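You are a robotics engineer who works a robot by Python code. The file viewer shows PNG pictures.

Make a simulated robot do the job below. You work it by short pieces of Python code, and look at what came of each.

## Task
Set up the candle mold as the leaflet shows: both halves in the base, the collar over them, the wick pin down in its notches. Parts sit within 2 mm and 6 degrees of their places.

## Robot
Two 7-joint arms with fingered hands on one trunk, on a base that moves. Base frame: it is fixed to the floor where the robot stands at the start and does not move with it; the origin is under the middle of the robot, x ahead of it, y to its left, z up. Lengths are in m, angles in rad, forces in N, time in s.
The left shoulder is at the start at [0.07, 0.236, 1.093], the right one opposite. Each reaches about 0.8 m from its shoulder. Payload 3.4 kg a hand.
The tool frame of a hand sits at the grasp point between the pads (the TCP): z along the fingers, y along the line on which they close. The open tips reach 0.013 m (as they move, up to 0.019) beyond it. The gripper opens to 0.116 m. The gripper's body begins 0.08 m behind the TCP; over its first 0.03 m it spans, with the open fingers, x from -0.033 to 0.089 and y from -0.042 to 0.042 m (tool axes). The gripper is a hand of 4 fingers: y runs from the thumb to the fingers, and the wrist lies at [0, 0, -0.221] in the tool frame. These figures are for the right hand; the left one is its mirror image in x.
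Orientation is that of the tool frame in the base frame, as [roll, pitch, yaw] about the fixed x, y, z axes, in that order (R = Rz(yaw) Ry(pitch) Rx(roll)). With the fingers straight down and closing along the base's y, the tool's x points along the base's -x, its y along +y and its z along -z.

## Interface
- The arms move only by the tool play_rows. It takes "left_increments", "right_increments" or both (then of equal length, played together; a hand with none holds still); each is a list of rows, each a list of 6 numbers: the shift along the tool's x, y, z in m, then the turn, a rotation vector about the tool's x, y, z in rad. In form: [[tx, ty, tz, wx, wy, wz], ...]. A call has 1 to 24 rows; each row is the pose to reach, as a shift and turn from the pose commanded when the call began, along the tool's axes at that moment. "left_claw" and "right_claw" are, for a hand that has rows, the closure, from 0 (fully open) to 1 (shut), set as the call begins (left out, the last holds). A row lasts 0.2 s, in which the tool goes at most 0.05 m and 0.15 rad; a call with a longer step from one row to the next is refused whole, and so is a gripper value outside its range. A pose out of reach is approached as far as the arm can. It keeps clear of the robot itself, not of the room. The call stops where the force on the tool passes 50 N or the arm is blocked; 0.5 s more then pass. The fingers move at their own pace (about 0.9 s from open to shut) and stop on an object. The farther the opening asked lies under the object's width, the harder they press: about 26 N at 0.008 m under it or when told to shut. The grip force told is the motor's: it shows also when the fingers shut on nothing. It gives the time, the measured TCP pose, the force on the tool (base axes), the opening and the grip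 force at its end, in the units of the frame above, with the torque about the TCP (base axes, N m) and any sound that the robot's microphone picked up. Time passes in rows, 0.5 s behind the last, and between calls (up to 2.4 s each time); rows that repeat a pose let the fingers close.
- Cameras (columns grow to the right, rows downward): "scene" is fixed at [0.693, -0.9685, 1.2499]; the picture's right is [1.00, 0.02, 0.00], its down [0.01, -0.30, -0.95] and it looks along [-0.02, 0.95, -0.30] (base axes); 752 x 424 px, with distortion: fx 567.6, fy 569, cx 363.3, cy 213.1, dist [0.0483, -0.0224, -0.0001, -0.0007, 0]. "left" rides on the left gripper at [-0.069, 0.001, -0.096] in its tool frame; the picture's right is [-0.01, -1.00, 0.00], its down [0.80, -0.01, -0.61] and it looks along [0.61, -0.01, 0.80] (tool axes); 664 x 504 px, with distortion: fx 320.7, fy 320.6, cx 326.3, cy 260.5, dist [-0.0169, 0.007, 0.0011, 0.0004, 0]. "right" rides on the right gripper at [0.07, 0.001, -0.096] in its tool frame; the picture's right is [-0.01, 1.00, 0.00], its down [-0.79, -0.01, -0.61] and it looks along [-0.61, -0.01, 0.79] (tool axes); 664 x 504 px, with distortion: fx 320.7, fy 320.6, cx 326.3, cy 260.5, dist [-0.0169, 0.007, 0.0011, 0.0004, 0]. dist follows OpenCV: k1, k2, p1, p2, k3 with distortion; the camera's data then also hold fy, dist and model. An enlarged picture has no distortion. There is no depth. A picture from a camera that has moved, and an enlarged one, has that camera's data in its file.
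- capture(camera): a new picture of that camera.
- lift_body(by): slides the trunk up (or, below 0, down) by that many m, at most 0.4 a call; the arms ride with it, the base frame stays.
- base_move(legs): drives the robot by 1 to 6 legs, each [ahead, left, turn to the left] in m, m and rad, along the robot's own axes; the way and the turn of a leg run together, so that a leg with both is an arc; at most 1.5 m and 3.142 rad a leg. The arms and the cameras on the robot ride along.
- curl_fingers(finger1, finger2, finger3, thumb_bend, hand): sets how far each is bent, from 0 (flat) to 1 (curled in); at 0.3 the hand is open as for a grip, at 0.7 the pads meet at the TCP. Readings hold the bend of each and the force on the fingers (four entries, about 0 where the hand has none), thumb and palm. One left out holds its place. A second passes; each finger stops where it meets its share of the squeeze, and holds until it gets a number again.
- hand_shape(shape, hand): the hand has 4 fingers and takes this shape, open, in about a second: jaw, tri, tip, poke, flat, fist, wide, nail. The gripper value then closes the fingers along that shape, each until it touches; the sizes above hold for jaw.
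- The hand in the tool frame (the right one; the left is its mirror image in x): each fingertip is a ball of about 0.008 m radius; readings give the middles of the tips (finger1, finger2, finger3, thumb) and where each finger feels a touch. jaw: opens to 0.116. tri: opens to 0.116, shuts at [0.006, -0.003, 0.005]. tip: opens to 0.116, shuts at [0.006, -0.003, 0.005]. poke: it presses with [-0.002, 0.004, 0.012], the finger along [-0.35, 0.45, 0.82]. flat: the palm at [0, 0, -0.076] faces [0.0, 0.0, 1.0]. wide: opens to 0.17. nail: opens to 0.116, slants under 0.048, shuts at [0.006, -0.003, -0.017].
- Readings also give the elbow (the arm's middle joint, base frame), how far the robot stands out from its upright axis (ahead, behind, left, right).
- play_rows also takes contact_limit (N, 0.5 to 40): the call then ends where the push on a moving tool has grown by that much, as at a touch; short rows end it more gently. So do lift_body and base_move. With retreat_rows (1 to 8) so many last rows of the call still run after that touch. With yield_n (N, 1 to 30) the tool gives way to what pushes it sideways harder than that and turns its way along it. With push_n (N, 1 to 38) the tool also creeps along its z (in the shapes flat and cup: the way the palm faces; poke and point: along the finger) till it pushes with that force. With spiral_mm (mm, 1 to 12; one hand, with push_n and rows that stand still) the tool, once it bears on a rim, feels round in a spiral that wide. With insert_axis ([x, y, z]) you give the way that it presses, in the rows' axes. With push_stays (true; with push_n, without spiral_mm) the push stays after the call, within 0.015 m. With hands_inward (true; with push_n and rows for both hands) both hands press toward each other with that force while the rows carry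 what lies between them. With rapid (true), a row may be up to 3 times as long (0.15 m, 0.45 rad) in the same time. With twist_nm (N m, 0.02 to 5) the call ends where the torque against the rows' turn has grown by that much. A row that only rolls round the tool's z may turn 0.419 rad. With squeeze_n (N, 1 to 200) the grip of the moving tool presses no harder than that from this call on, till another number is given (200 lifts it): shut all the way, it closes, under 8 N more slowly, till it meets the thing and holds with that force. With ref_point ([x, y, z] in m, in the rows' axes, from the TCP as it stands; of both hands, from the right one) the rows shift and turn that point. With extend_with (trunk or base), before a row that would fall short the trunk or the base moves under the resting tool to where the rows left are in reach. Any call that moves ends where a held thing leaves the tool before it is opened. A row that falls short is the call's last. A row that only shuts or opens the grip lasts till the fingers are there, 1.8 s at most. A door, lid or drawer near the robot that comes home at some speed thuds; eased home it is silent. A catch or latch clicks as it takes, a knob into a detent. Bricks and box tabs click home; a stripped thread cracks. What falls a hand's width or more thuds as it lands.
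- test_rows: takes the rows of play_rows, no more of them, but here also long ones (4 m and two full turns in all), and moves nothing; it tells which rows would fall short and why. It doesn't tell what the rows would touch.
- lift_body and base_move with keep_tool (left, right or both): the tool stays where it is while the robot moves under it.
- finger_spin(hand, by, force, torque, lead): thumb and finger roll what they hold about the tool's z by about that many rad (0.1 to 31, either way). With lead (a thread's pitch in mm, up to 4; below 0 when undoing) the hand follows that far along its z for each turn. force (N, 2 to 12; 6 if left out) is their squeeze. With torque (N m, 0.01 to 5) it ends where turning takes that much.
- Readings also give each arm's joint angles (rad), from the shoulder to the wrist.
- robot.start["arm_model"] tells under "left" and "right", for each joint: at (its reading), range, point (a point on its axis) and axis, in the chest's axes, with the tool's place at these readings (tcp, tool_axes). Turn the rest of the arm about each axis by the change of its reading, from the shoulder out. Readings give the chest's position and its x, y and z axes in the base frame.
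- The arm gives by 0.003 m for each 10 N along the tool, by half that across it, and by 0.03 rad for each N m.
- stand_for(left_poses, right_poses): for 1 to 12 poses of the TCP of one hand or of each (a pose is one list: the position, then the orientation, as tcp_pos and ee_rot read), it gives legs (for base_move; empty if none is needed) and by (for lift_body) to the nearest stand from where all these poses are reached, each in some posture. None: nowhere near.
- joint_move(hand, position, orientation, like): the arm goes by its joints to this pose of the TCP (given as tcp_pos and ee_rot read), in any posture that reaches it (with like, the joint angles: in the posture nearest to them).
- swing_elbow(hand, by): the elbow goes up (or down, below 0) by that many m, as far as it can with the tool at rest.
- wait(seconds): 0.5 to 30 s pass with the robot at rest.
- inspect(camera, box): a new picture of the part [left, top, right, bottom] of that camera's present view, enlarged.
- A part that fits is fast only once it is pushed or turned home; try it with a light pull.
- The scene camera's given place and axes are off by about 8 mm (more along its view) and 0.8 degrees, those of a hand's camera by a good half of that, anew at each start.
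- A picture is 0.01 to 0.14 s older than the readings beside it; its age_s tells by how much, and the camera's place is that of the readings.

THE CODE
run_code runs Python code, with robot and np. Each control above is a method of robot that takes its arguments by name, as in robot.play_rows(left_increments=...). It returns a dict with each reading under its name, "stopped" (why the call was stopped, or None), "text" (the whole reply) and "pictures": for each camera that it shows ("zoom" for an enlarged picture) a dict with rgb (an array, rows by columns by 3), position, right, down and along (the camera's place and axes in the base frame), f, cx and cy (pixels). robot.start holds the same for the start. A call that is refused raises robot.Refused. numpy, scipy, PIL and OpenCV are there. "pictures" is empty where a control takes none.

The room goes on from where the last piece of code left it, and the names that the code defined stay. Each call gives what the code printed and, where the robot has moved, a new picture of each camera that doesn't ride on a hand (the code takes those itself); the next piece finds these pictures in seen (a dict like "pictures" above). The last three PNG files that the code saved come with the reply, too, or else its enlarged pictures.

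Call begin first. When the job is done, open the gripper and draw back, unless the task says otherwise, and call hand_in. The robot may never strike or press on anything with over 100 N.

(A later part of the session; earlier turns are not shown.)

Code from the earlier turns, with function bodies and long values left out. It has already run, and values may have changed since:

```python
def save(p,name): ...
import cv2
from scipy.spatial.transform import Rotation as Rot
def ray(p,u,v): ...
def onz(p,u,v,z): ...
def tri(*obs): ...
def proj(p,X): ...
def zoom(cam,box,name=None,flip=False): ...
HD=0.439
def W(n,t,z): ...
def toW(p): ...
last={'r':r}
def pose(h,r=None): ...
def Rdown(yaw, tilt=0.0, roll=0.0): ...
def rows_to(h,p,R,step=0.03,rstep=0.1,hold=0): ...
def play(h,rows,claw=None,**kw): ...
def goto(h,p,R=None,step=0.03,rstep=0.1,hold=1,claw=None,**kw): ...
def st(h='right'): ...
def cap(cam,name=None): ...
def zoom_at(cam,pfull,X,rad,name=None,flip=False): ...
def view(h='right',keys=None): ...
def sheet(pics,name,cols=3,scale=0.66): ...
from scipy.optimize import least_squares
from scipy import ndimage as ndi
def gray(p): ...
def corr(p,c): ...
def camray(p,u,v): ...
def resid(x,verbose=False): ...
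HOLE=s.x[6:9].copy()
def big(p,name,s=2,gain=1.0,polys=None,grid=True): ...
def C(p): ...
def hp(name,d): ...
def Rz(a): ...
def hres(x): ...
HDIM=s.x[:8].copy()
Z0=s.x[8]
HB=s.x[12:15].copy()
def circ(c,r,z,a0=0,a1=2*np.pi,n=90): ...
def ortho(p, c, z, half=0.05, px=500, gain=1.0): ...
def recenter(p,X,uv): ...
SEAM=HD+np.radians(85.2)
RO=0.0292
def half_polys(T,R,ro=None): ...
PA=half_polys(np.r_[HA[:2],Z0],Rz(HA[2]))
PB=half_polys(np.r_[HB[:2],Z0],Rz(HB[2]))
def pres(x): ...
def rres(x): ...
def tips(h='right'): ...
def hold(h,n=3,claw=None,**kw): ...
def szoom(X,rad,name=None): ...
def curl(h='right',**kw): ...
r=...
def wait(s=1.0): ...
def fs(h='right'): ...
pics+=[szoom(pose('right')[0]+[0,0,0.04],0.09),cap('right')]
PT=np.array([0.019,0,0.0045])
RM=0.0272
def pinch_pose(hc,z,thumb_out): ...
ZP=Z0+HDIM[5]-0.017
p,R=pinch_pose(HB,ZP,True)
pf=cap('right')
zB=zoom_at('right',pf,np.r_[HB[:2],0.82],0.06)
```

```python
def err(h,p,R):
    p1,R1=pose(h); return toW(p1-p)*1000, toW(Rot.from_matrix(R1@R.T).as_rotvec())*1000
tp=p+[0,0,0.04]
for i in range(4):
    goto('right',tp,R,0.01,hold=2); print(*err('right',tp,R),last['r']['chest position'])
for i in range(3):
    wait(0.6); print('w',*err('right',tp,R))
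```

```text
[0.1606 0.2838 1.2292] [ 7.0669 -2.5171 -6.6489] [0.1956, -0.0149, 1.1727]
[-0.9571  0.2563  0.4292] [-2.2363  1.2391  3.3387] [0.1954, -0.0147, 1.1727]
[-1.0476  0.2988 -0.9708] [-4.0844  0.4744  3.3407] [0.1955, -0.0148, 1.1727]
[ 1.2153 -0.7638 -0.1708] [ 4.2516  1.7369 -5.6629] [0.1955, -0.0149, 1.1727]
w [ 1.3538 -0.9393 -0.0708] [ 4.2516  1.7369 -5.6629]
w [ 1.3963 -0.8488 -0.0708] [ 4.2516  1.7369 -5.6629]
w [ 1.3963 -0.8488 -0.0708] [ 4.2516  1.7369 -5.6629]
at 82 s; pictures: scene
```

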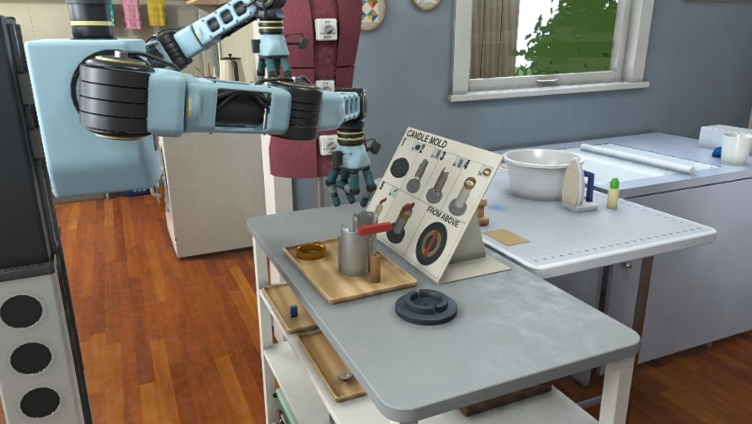

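```python
Xf=np.r_[HB[:2],Z0]+Rz(HB[2])@hp('ti-',HDIM)
pf=cap('right');uv=proj(C(pf),Xf)[0]; box=[uv[0]-55,uv[1]-42,uv[0]+55,uv[1]+42]
def meas():
    z=zoom('right',box); return z,gray(z)
z0,g0=meas(); u0=proj(C(z0),Xf)[0]; x0,y0=u0.astype(int); tm=g0[y0-40:y0+40,x0-50:x0+30]
mmpx=1000*((Xf-z0['position'])@z0['along'])/z0['f'];cum=np.zeros(3)
for d in ([0,0,0],[0,0.001,0],[0,0.001,0],[0,0.001,0],[0,-0.001,0],[0,-0.001,0],[0,-0.001,0],[0.001,0,0],[0.001,0,0],[-0.001,0,0],[-0.001,0,0],[0,0,0]):
    play('right',[d+[0,0,0]]*3); cum+=d; z,g=meas()
    m=cv2.matchTemplate(g,tm,cv2.TM_CCOEFF_NORMED);yy,xx=np.unravel_index(m.argmax(),m.shape)
    act=np.array([xx+50-x0,yy+40-y0])*mmpx; pr=(proj(C(z),Xf)[0]-u0)*mmpx
    print(cum*1000,'image',np.round(act,2),'readings',np.round(pr,2),last['r']['right_ee_rot'],last['r']['right_joint angles'])
```

```text
[0. 0. 0.] image [0. 0.] readings [0. 0.] [-3.137, 0.0, 0.824] [1.415, -0.18, -1.536, 0.764, -1.723, 1.497, -1.009]
[0. 1. 0.] image [-1.15  0.61] readings [-1.14  0.39] [-3.137, 0.0, 0.824] [1.415, -0.182, -1.536, 0.759, -1.721, 1.497, -1.014]
[0. 2. 0.] image [-2.01 -0.24] readings [-3.45  1.26] [-3.137, -0.002, 0.824] [1.415, -0.173, -1.536, 0.773, -1.723, 1.497, -1.009]
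[0. 3. 0.] image [-2.92  0.12] readings [-3.29  1.69] [-3.137, 0.0, 0.824] [1.417, -0.173, -1.536, 0.77, -1.721, 1.497, -1.012]
[0. 2. 0.] image [-2.43  0.61] readings [-3.36  1.68] [-3.137, 0.0, 0.824] [1.417, -0.178, -1.536, 0.761, -1.721, 1.497, -1.016]
[0. 1. 0.] image [-0.91  0.61] readings [-1.88  0.87] [-3.139, 0.0, 0.824] [1.415, -0.182, -1.536, 0.759, -1.721, 1.497, -1.014]
[0. 0. 0.] image [-0.36  1.03] readings [-0.16  0.85] [-3.137, 0.0, 0.824] [1.417, -0.187, -1.536, 0.752, -1.721, 1.497, -1.016]
[1. 0. 0.] image [0.24 1.46] readings [0.99 1.73] [-3.137, 0.0, 0.824] [1.417, -0.192, -1.536, 0.745, -1.721, 1.497, -1.019]
[2. 0. 0.] image [0.06 2.67] readings [-0.47  2.41] [-3.137, 0.0, 0.824] [1.417, -0.199, -1.534, 0.73, -1.719, 1.497, -1.026]
[1. 0. 0.] image [-0.55  2.07] readings [-1.08  3.71] [-3.137, -0.002, 0.824] [1.417, -0.192, -1.536, 0.742, -1.721, 1.496, -1.021]
[0. 0. 0.] image [0.18 1.09] readings [0.7  1.12] [-3.139, -0.002, 0.824] [1.417, -0.188, -1.536, 0.75, -1.721, 1.497, -1.016]
[0. 0. 0.] image [0.3  0.97] readings [0.75 1.11] [-3.137, 0.0, 0.824] [1.417, -0.188, -1.536, 0.75, -1.721, 1.497, -1.016]
at 91 s; pictures: scene, 210_zoom.png, 212_zoom.png, 214_zoom.png
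```

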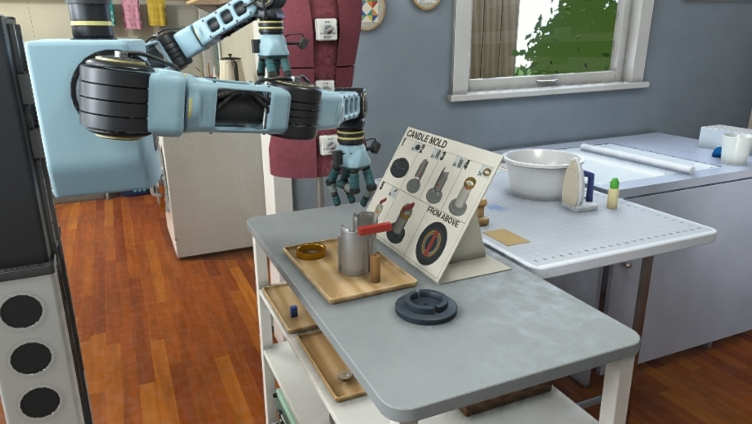

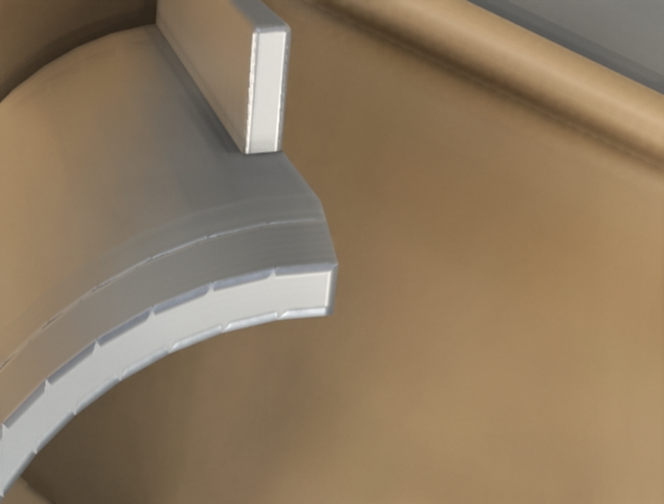

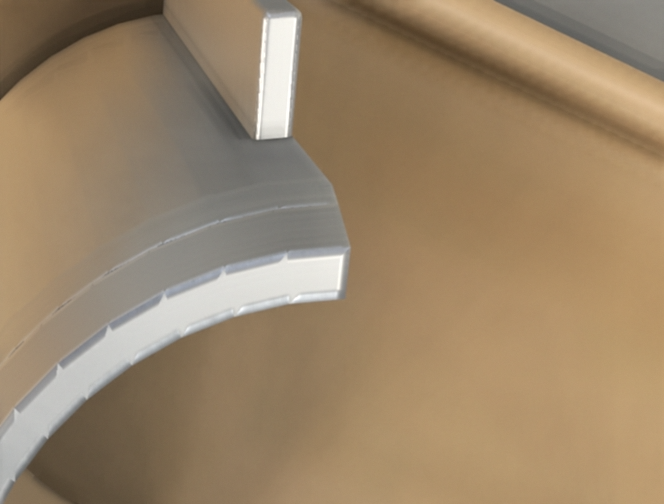

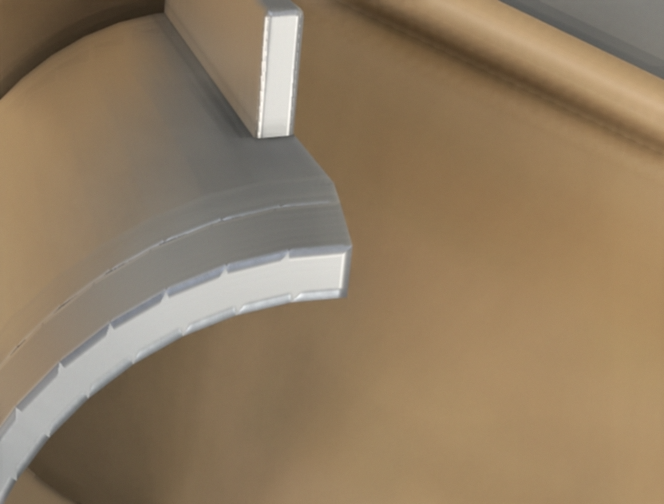

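```python
def rel(h,dw,drot=None,step=0.01,hold=2,ref=None,claw=None,**kw):
    # dw: shift in base axes, drot: rotvec in base axes
    p0,R0=pose(h); d=R0.T@np.array(dw,float); w=R0.T@np.array(drot if drot is not None else [0,0,0.],float)
    n=int(max(1,np.ceil(np.linalg.norm(d)/step-1e-6),np.ceil(np.linalg.norm(w)/0.05)))
    rows=[list(map(float,np.r_[d,w]*(i+1)/n)) for i in range(n)]; rows+=[rows[-1]]*hold
    if ref is not None: kw['ref_point']=[float(q) for q in R0.T@(np.array(ref)-p0)]
    return play(h,rows,claw,**kw)
r=goto('right',p,R,0.008,hold=2,contact_limit=3);st();fs();print(*err('right',p,R))
pf=cap('right'); big(C(pf),'a.png',2,polys=PB)
zB=zoom('right',[257,130,397,236]); big(C(zB),'b.png',1,polys=PB)
szoom(p+[0,0,-0.02],0.08,'c.png')
```

```text
right W [ 0.6977 -0.0246  0.8445] pos [0.642, 0.2743, 0.8445] rot [3.136, -0.007, 0.831] F [-0.3, 0.5, -0.4] T [-0.01, 0.04, -0.04] w 0.0214 gf 0.0 q [1.347, -0.204, -1.58, 0.714, -1.751, 1.426, -1.033]
tips [[0.0189, 0.0172, 0.0043], [-0.0189, -0.0205, -0.0417], [-0.0192, -0.0289, 0.0047], [0.0192, -0.018, 0.0043]] bend [0.63, 1.0, 0.55, 0.62] ff [0.1, 0.1, 0.0, 0.0, 0.0, 0.1] w 0.0214 gf 0.0 meanF [0.11, -0.05, -0.62]
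[-1.1271 -0.1058 -0.2708] [-2.4999 -8.6039  1.3175]
at 93 s; pictures: scene, a.png, b.png, c.png
```

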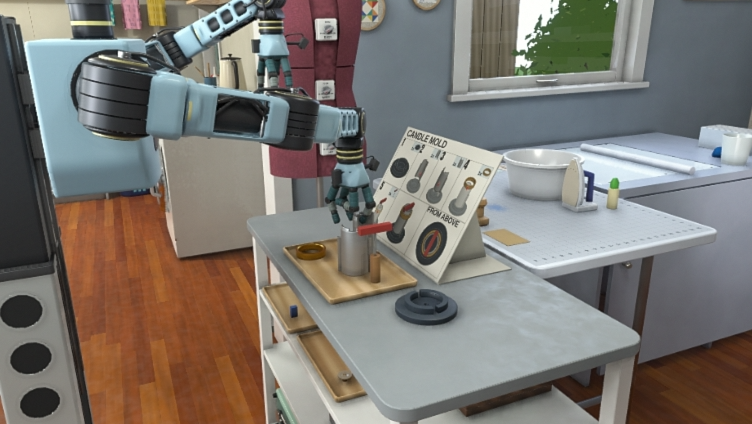

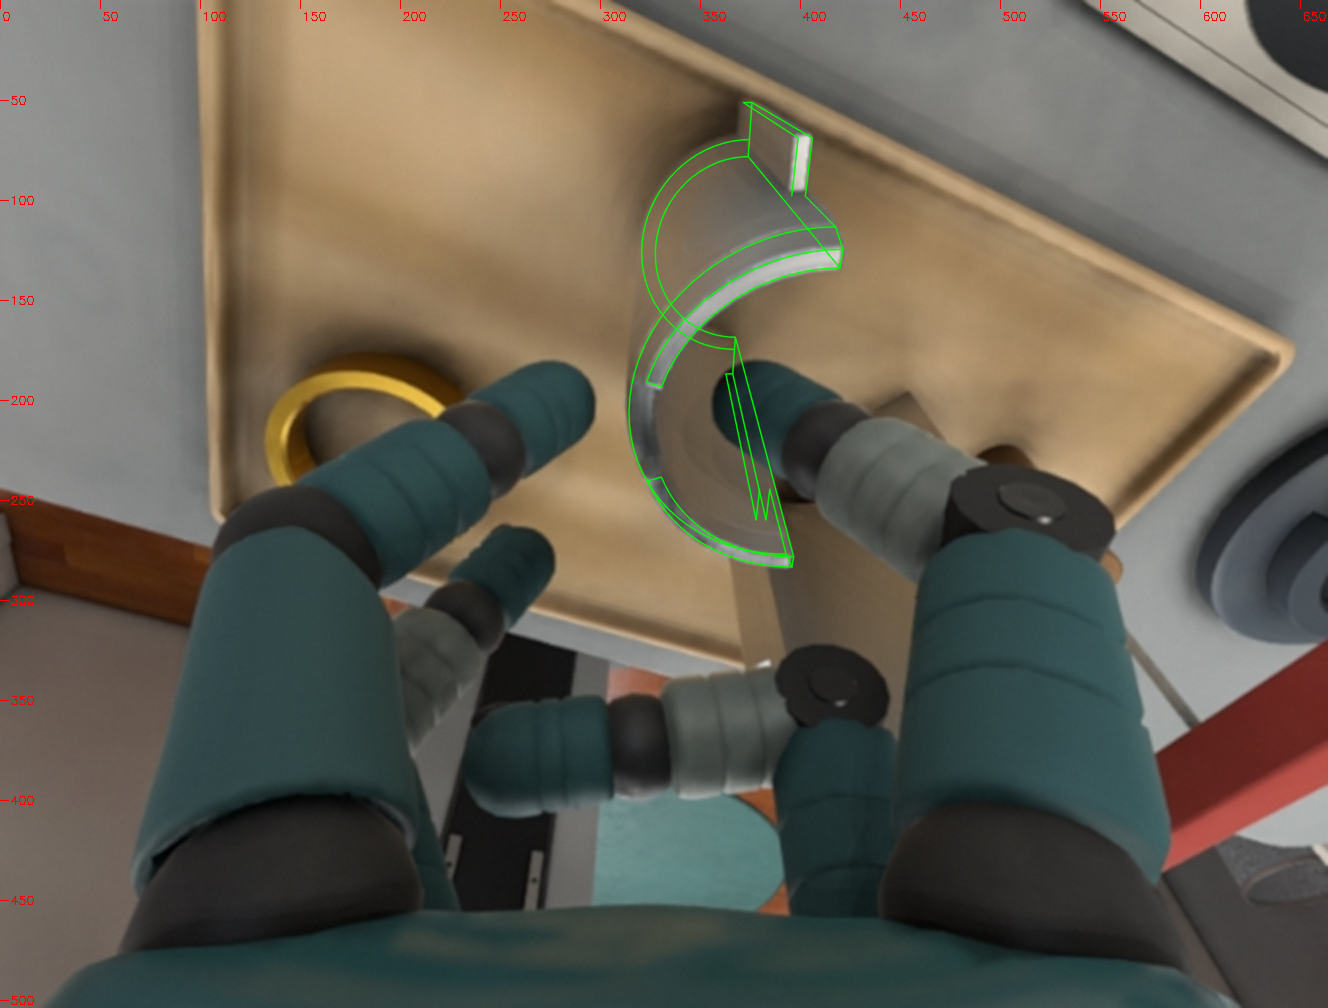

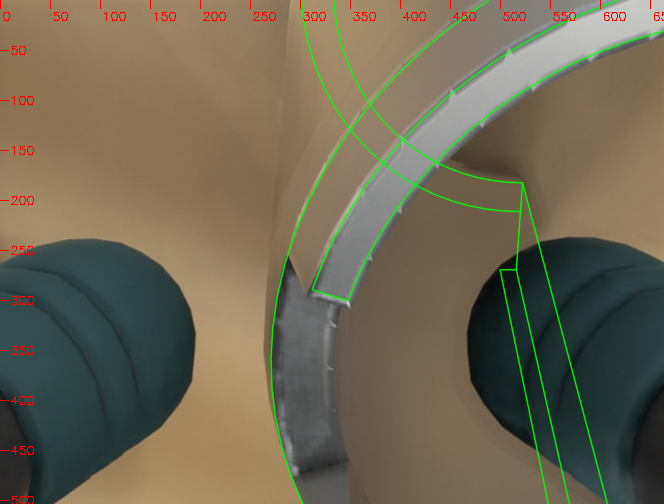

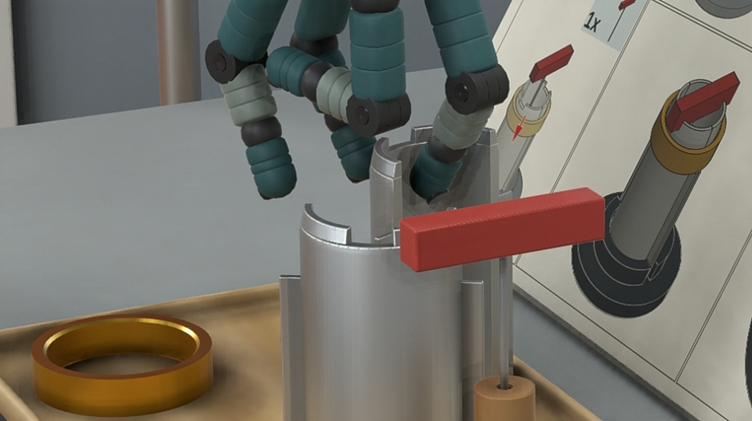

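```python
p1,R1=pose('right'); q=C(zB)
for t in tips()[[0,3]]:
    X=p1+R1@t; print(proj(q,X),proj(q,X+R1@np.array([0,-np.sign(t[1])*0.008,0])),proj(q,X+R1@np.array([0.008*0.9,0,0.008*0.45])))
Pw=np.array([HB[0]+RM*np.cos(HB[2]),HB[1]+RM*np.sin(HB[2]),ZP]); print('wall in tool',R1.T@(Pw-p1),proj(q,Pw))
play('right',[[0,-0.002,0,0,0,0]]*3)
zB=zoom('right',[257,130,397,236]); big(C(zB),'b.png',1,polys=PB)
p1,R1=pose('right');print('wall in tool',R1.T@(Pw-p1))
```

```text
[[524.9454 316.1085]] [[419.4664 316.3497]] [[527.2859 206.5311]]
[[ 61.8281 313.5487]] [[166.818  313.3053]] [[ 58.1269 204.2097]]
wall in tool [0.0201 0.0003 0.0044] [[302.5407 302.2155]]
wall in tool [ 0.0206 -0.      0.0052]
at 94 s; pictures: scene, b.png
```

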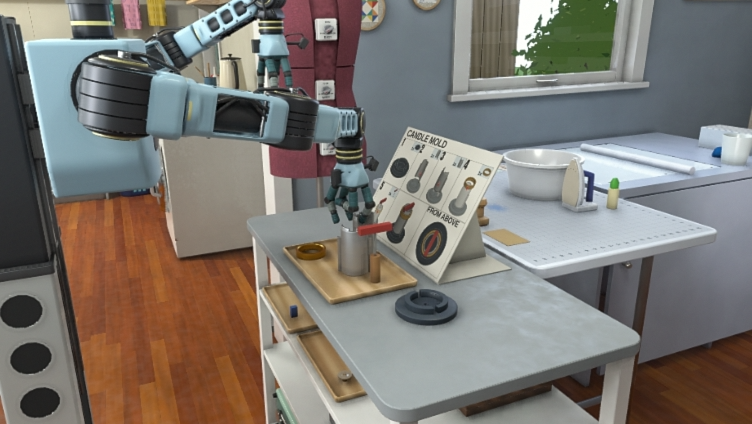

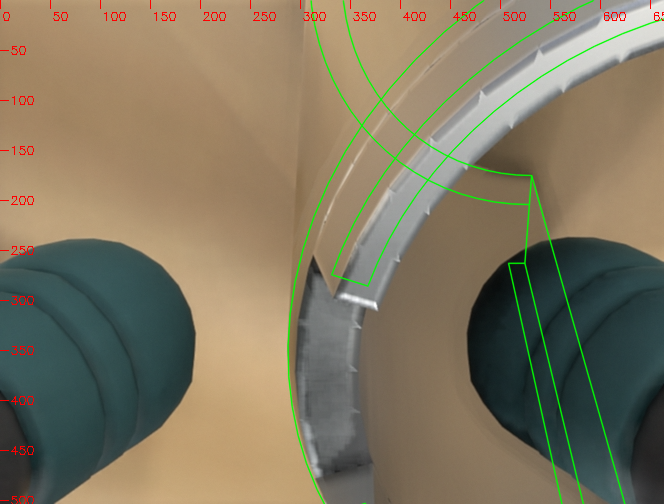

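```python
PT=np.array([0.0185,0.0026,0.002])
play('right',[[0.0012,-0.0003,0,0,0,0]]*3)
zpre=zoom('right',[257,30,527,290]); pre_pose=pose('right')
curl(finger1=0.67,thumb_bend=0.665)
zB=zoom('right',[257,130,397,236],'a.png')
r=curl(finger1=0.78,thumb_bend=0.78); wait(1.0); fs(); print(last['r']['text'].split('right_tcp_pos')[1][:900])
zpost=zoom('right',[257,30,527,290])
sheet([zpre,zpost],'b.png',2,1.0); print(zpre['rgb'].shape)
szoom(p+[0,0,-0.04],0.08,'c.png')
```

```text
curl {'finger1': 0.67, 'thumb_bend': 0.665} tips [[0.0186, 0.0121, 0.0038], [-0.0189, -0.0205, -0.0417], [-0.0192, -0.0289, 0.0047], [0.0193, -0.0144, 0.0028]] bend [0.67, 1.0, 0.55, 0.65] ff [0.0, 0.0, 0.0, 0.1, 0.1, 0.0] w 0.0115 gf 0.1
curl {'finger1': 0.78, 'thumb_bend': 0.78} tips [[0.0186, 0.0121, 0.0038], [-0.0189, -0.0205, -0.0417], [-0.0192, -0.0289, 0.0047], [0.0187, -0.0029, 0.0021]] bend [0.68, 1.0, 0.55, 0.74] ff [14.1, 0.1, 0.0, 0.0, 14.3, 0.0] w 0.0 gf 13.5
tips [[0.0186, 0.0121, 0.0038], [-0.0189, -0.0205, -0.0417], [-0.0192, -0.0289, 0.0047], [0.0187, -0.0029, 0.0021]] bend [0.68, 1.0, 0.55, 0.74] ff [14.6, 0.0, 0.1, 0.0, 14.8, 0.0] w 0.0 gf 14.6 meanF [0.05, -0.08, 1.26]
: [0.6429, 0.275, 0.8455]
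right_ee_rot: [3.136, -0.007, 0.834]
right_ft_force: [0.1, 0.4, 1.6]
right_mean force: [0.05, -0.08, 1.26]
right_torque: [0.01, 0.01, 0.03]
right_grip_width: 0.0
right_grip_force: 14.6
right_shape: fingers
right_bend: [0.68, 1.0, 0.55, 0.74]
right_finger forces: [14.6, 0.0, 0.1, 0.0, 14.8, 0.0]
right_fingertips: [[0.0186, 0.0121, 0.0038], [-0.0189, -0.0205, -0.0417], [-0.0192, -0.0289, 0.0047], [0.0187, -0.0029, 0.0021]]
right_touch: [[0.0178, 0.0074, 0.0029], -, -, [0.0188, 0.0018, 0.0026]]
right_joint angles: [1.349, -0.213, -1.578, 0.702, -1.751, 1.426, -1.038]
right_elbow: [0.552, -0.0173, 1.1158]
trunk travel left (down, up): [-0.681, 0.259]
robot x, y, heading: [0.1954, -0.0173, 0.439]
stands out: [0.624, 0.263, 0.543, 0.297]
chest position: [0.1952, -0.0149, 1.1727]
chest axes: [[0.9057, 0.4238, -0.0027], [-0.4238, 0.9057, -0.0017], [0.0018, 0.0027, 1.0]]
(504, 664, 3)
at 98 s; pictures: scene, a.png, b.png, c.png
```

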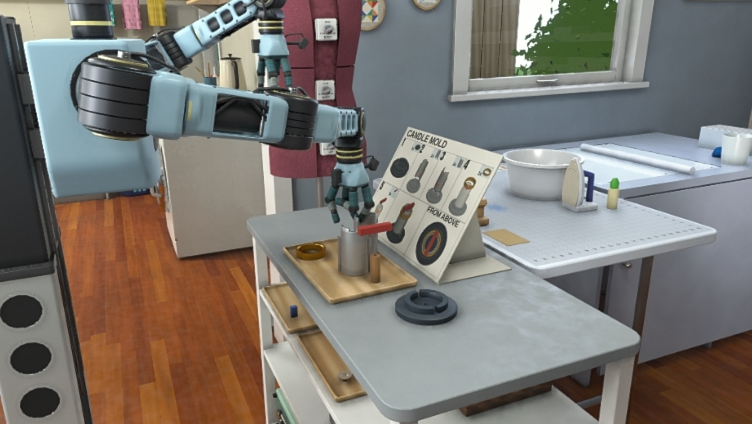

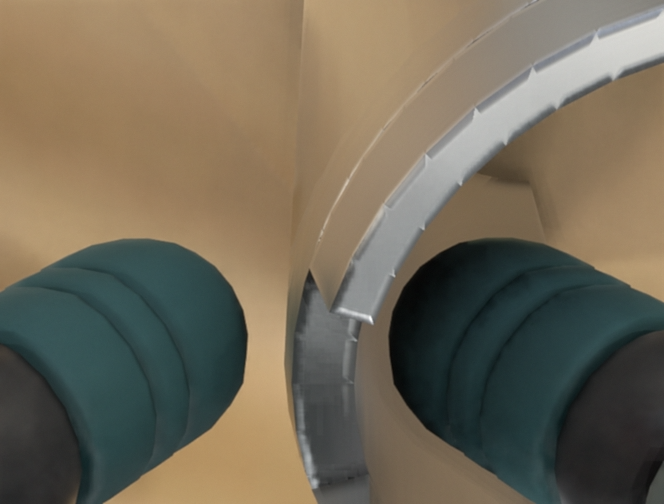

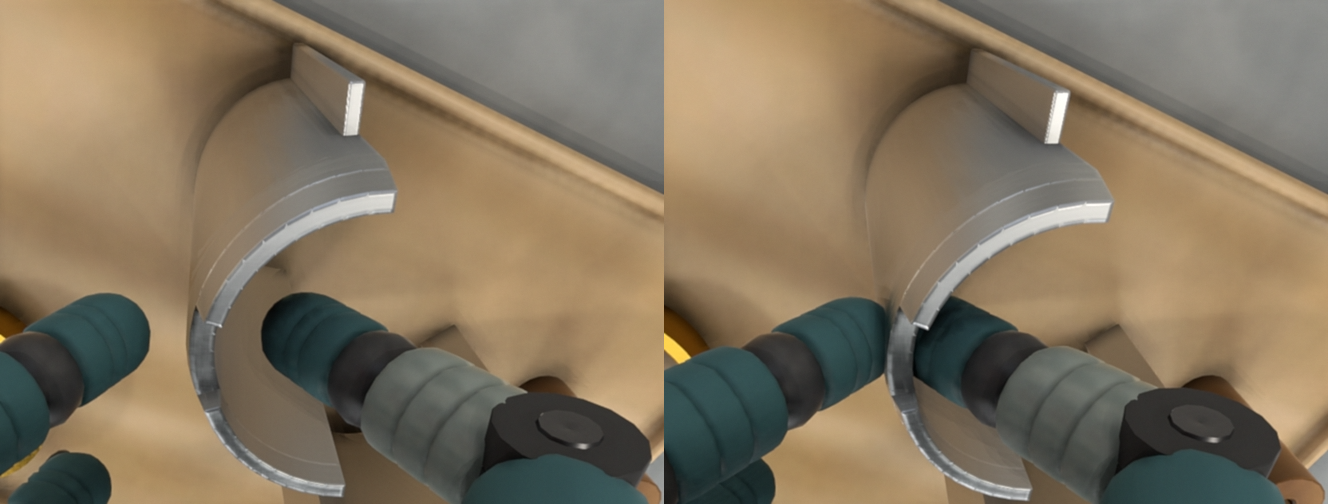

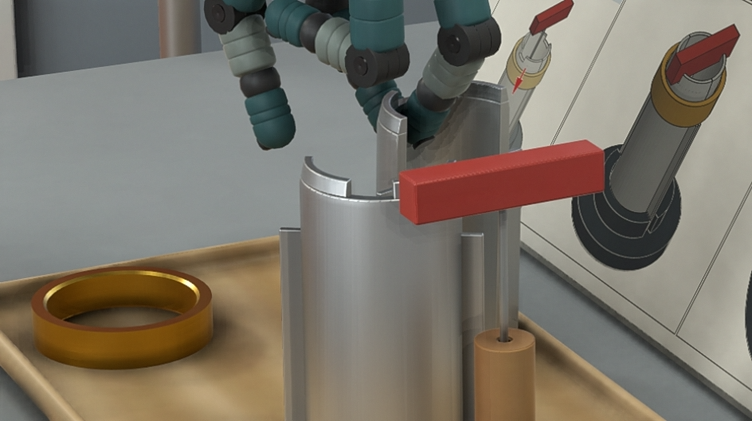

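```python
rel('right',[0,0,0.02],step=0.004);wait(0.8);st();fs()
z1=zoom('right',[257,30,527,290]); sheet([zpost,z1],'a.png',2,1.0)
szoom(p+[0,0,-0.03],0.08,'c.png')
```

```text
right W [ 0.6998 -0.0257  0.8639] pos [0.6443, 0.2742, 0.8639] rot [3.139, -0.007, 0.832] F [0.8, 0.5, -0.8] T [-0.03, 0.05, -0.02] w 0.0 gf 13.5 q [1.382, -0.195, -1.562, 0.74, -1.737, 1.459, -1.021]
tips [[0.0186, 0.0121, 0.0038], [-0.0189, -0.0205, -0.0417], [-0.0192, -0.0289, 0.0047], [0.0187, -0.0029, 0.0021]] bend [0.68, 1.0, 0.55, 0.74] ff [13.9, 0.0, 0.0, 0.1, 13.5, 0.1] w 0.0 gf 13.5 meanF [-0.4, 0.03, -1.4]
at 100 s; pictures: scene, a.png, c.png
```

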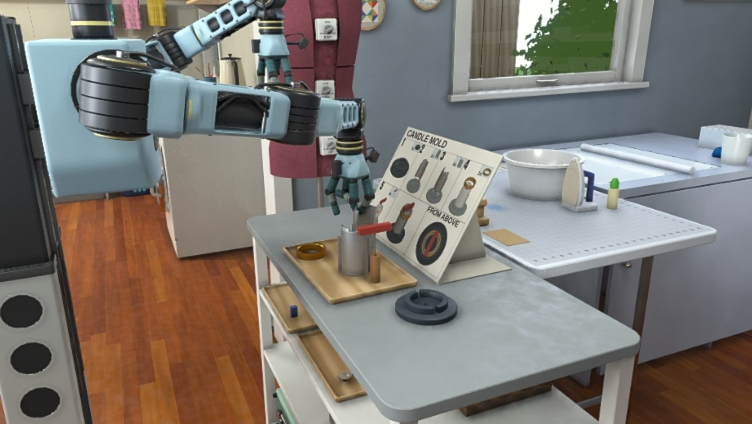

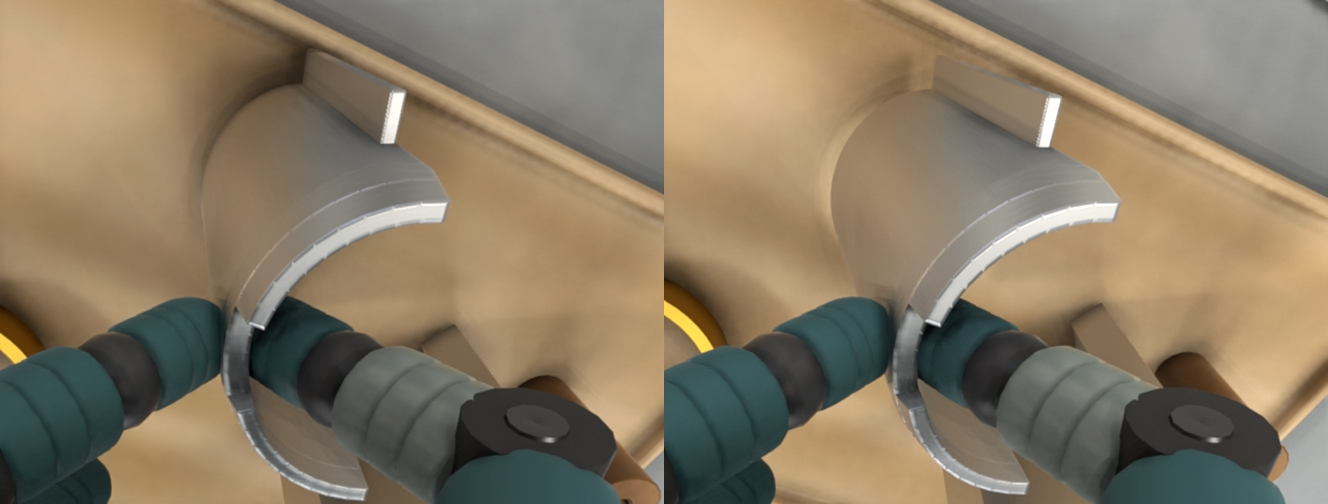

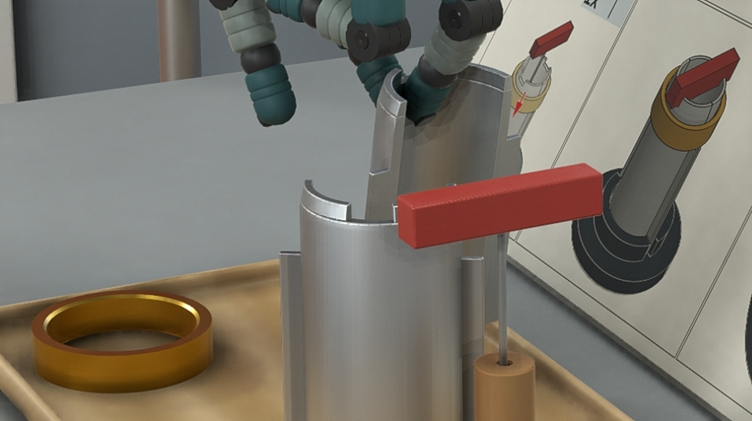

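```python
rel('right',[0,0,0.16],step=0.012);st();fs()
p1,R1=pose('right')
goto('right',W(0.74,-0.30,1.02),Rdown(HD+np.radians(150)),0.015,0.06);st()
goto('right',W(0.752,-0.30,1.0),Rdown(HD+np.radians(85.2)),0.015,0.06);st();fs()
goto('right',W(0.752,-0.305,0.92),Rdown(HD+np.radians(85.2)),0.012,0.06,hold=3);st();fs()
HBOX=[227,30,527,290]
z1=zoom('right',HBOX); big(z1,'a.png',2)
szoom(HOLE+[0,0,0.085],0.11,'c.png')
```

```text
right W [ 0.6988 -0.0241  1.0261] pos [0.6428, 0.2752, 1.0261] rot [3.139, -0.007, 0.832] F [0.0, -0.8, -1.5] T [-0.03, 0.04, 0.0] w 0.0 gf 13.4 q [1.663, -0.187, -1.421, 0.773, -1.611, 1.723, -1.002]
tips [[0.0186, 0.0121, 0.0038], [-0.0189, -0.0205, -0.0417], [-0.0192, -0.0289, 0.0047], [0.0187, -0.0029, 0.0021]] bend [0.68, 1.0, 0.55, 0.74] ff [13.8, 0.0, 0.0, 0.0, 13.5, 0.1] w 0.0 gf 13.4 meanF [-0.54, -0.04, -0.98]
right W [ 0.7403 -0.2995  1.019 ] pos [0.7974, 0.0435, 1.019] rot [3.139, 0.004, -0.087] F [0.1, -0.1, -1.7] T [0.05, 0.04, 0.02] w 0.0 gf 13.8 q [1.606, 0.562, -1.401, 1.211, -1.609, 1.761, -0.398]
right W [ 0.751  -0.3003  1.    ] pos [0.8074, 0.0474, 1.0] rot [3.139, -0.003, -1.207] F [-0.1, 0.2, -1.0] T [0.01, -0.01, 0.01] w 0.0 gf 13.5 q [1.569, 0.536, -1.396, 1.154, -1.646, 1.728, 0.686]
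tips [[0.0186, 0.0121, 0.0038], [-0.0189, -0.0205, -0.0417], [-0.0192, -0.0289, 0.0047], [0.0193, -0.0021, 0.0016]] bend [0.67, 1.0, 0.55, 0.74] ff [13.8, 0.0, 0.0, 0.0, 13.4, 0.0] w 0.0 gf 13.5 meanF None
right W [ 0.753  -0.3041  0.9195] pos [0.8109, 0.0448, 0.9195] rot [-3.135, 0.004, -1.216] F [0.5, 1.3, -0.3] T [0.01, -0.01, 0.02] w 0.0 gf 13.6 q [1.436, 0.553, -1.44, 1.166, -1.703, 1.571, 0.689]
tips [[0.0186, 0.0121, 0.0038], [-0.0189, -0.0205, -0.0417], [-0.0192, -0.0289, 0.0047], [0.0193, -0.0021, 0.0016]] bend [0.67, 1.0, 0.55, 0.74] ff [13.8, 0.0, 0.0, 0.1, 13.3, 0.1] w 0.0 gf 13.6 meanF [0.41, -0.08, -1.95]
at 115 s; pictures: scene, a.png, c.png
```

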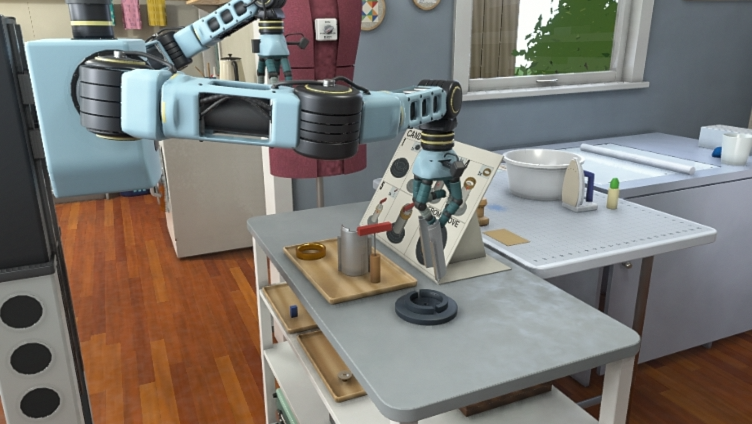

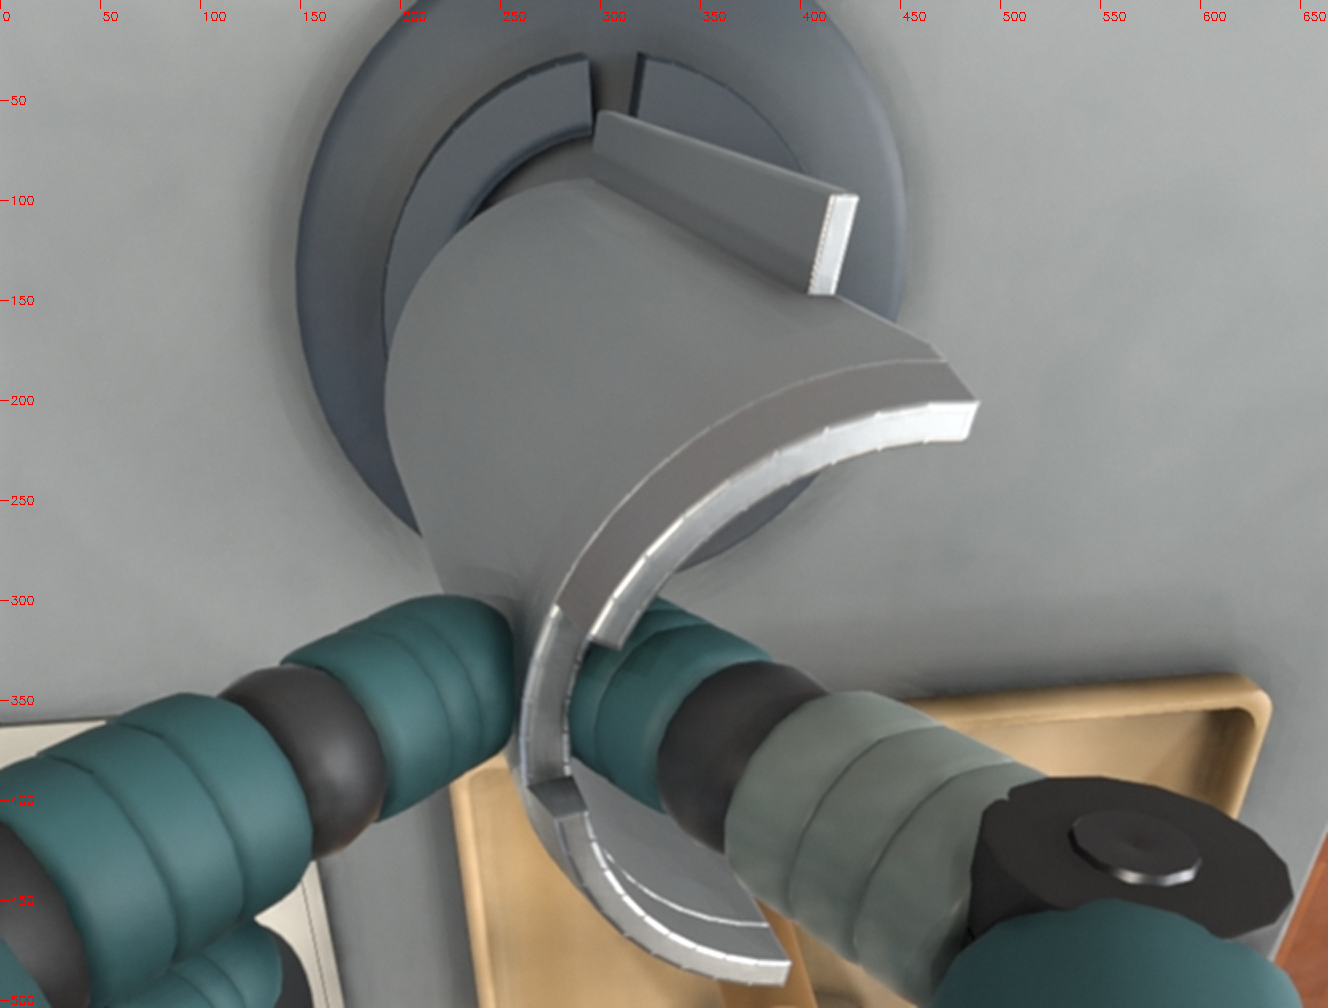

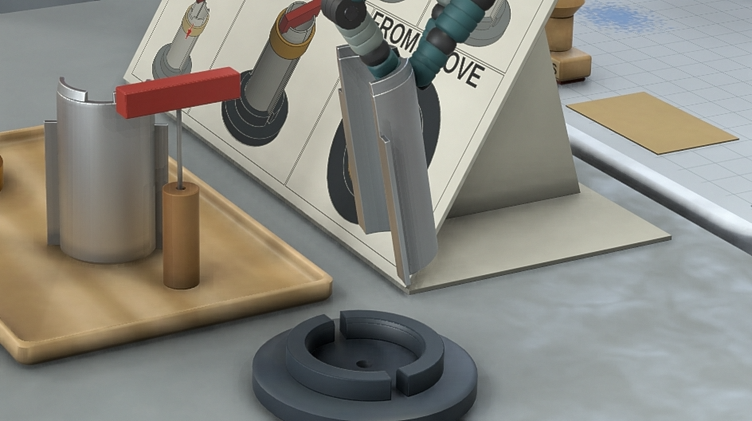

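```python
def hp2(name,d=None):
    d=HDIM if d is None else d
    s=1 if name[-1]=='+' else -1
    if name[:-1]=='rt': return np.array([d[3],s*RO,d[4]])
    if name[:-1]=='rb': return np.array([d[3],s*RO,0])
    return hp(name,d)
def fit_half(obs,T0,R0):
    def f(x):
        R=Rot.from_rotvec(x[3:]).as_matrix()@R0
        return np.concatenate([proj(p,x[:3]+R@hp2(k))[0]-uv for p,pts in obs for k,uv in pts.items()])
    s=least_squares(f,np.r_[T0,0,0,0],x_scale=0.001,loss='soft_l1',f_scale=2)
    return s.x[:3],Rot.from_rotvec(s.x[3:]).as_matrix()@R0,s.fun
pts={'ti-':(483,220),'to-':(489.5,200.5),'fs-':(428.5,98.5),'fb-':(416,97.5),'bb-':(300,55.5),'ni-':(310,324.5),'no-':(295.5,319.5),'ni+':(293,406),'no+':(278,409.5),'ti+':(394.5,481),'to+':(391.5,492),'nb+':(285.5,388.5),'rt-':(404,146.5),'rb-':(296,88.5)}
T,Rh,res=fit_half([(C(z1),pts)],HOLE+[0,0,0.07],Rz(SEAM-np.pi/2));print(toW(T-HOLE),np.degrees(Rot.from_matrix(Rz(SEAM-np.pi/2).T@Rh).as_rotvec()),np.round(res,1))
big(C(z1),'a.png',2,polys=half_polys(T,Rh))
def track(pa,pb,pts,w=14,srch=40):
    ga,gb=gray(pa),gray(pb);out={}
    ga=ndi.gaussian_gradient_magnitude(ga,1.0).astype(np.float32)**.5;gb=ndi.gaussian_gradient_magnitude(gb,1.0).astype(np.float32)**.5
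    for k,(u,v) in pts.items():
        t=cv2.getRectSubPix(ga,(2*w+1,2*w+1),(float(u),float(v)));S=cv2.getRectSubPix(gb,(2*(w+srch)+1,)*2,(float(u),float(v)))
        m=cv2.matchTemplate(S,t,cv2.TM_CCOEFF_NORMED);y,x=np.unravel_index(m.argmax(),m.shape)
        out[k]=(u+x-srch,v+y-srch,round(float(m.max()),2))
    return out
for i in range(3):
    wait(3); z2=zoom('right',HBOX); o=track(z1,z2,pts); print({k:(o[k][0]-pts[k][0],o[k][1]-pts[k][1]) for k in ('ti-','fs-','bb-','ti+')}); fs()
```

```text
[ 0.0079 -0.0006  0.0635] [  0.9407 -10.6314  -6.8962] [ 0.2 -0.8 -0.7  2.   0.9 -0.7  1.5 -1.  -0.1 -0.6 -0.6 -3.3 -1.4  1.2 -0.3  1.2  0.7 -2.3  0.5 -0.1  0.4 -1.8 -0.3  2.   0.4  2.9 -1.1  1.2]
{'ti-': (np.int64(0), np.int64(0)), 'fs-': (np.float64(0.0), np.float64(0.0)), 'bb-': (np.int64(0), np.float64(-1.0)), 'ti+': (np.float64(0.0), np.int64(0))}
tips [[0.0186, 0.0121, 0.0038], [-0.0189, -0.0205, -0.0417], [-0.0192, -0.0289, 0.0047], [0.0193, -0.0021, 0.0016]] bend [0.67, 1.0, 0.55, 0.74] ff [13.9, 0.0, 0.0, 0.0, 13.3, 0.1] w 0.0 gf 13.1 meanF [-0.07, -0.02, -1.37]
{'ti-': (np.int64(0), np.int64(0)), 'fs-': (np.float64(0.0), np.float64(0.0)), 'bb-': (np.int64(0), np.float64(-1.0)), 'ti+': (np.float64(0.0), np.int64(0))}
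tips [[0.0186, 0.0121, 0.0038], [-0.0189, -0.0205, -0.0417], [-0.0192, -0.0289, 0.0047], [0.0193, -0.0021, 0.0016]] bend [0.67, 1.0, 0.55, 0.74] ff [13.8, 0.0, 0.0, 0.0, 13.3, 0.1] w 0.0 gf 13.1 meanF [-0.14, -0.07, -1.45]
{'ti-': (np.int64(0), np.int64(0)), 'fs-': (np.float64(0.0), np.float64(0.0)), 'bb-': (np.int64(0), np.float64(-1.0)), 'ti+': (np.float64(0.0), np.int64(0))}
tips [[0.0186, 0.0121, 0.0038], [-0.0189, -0.0205, -0.0417], [-0.0192, -0.0289, 0.0047], [0.0193, -0.0021, 0.0016]] bend [0.67, 1.0, 0.55, 0.74] ff [13.8, 0.0, 0.0, 0.1, 13.3, 0.0] w 0.0 gf 13.3 meanF [0.02, 0.0, -1.26]
at 124 s; pictures: scene, a.png
```

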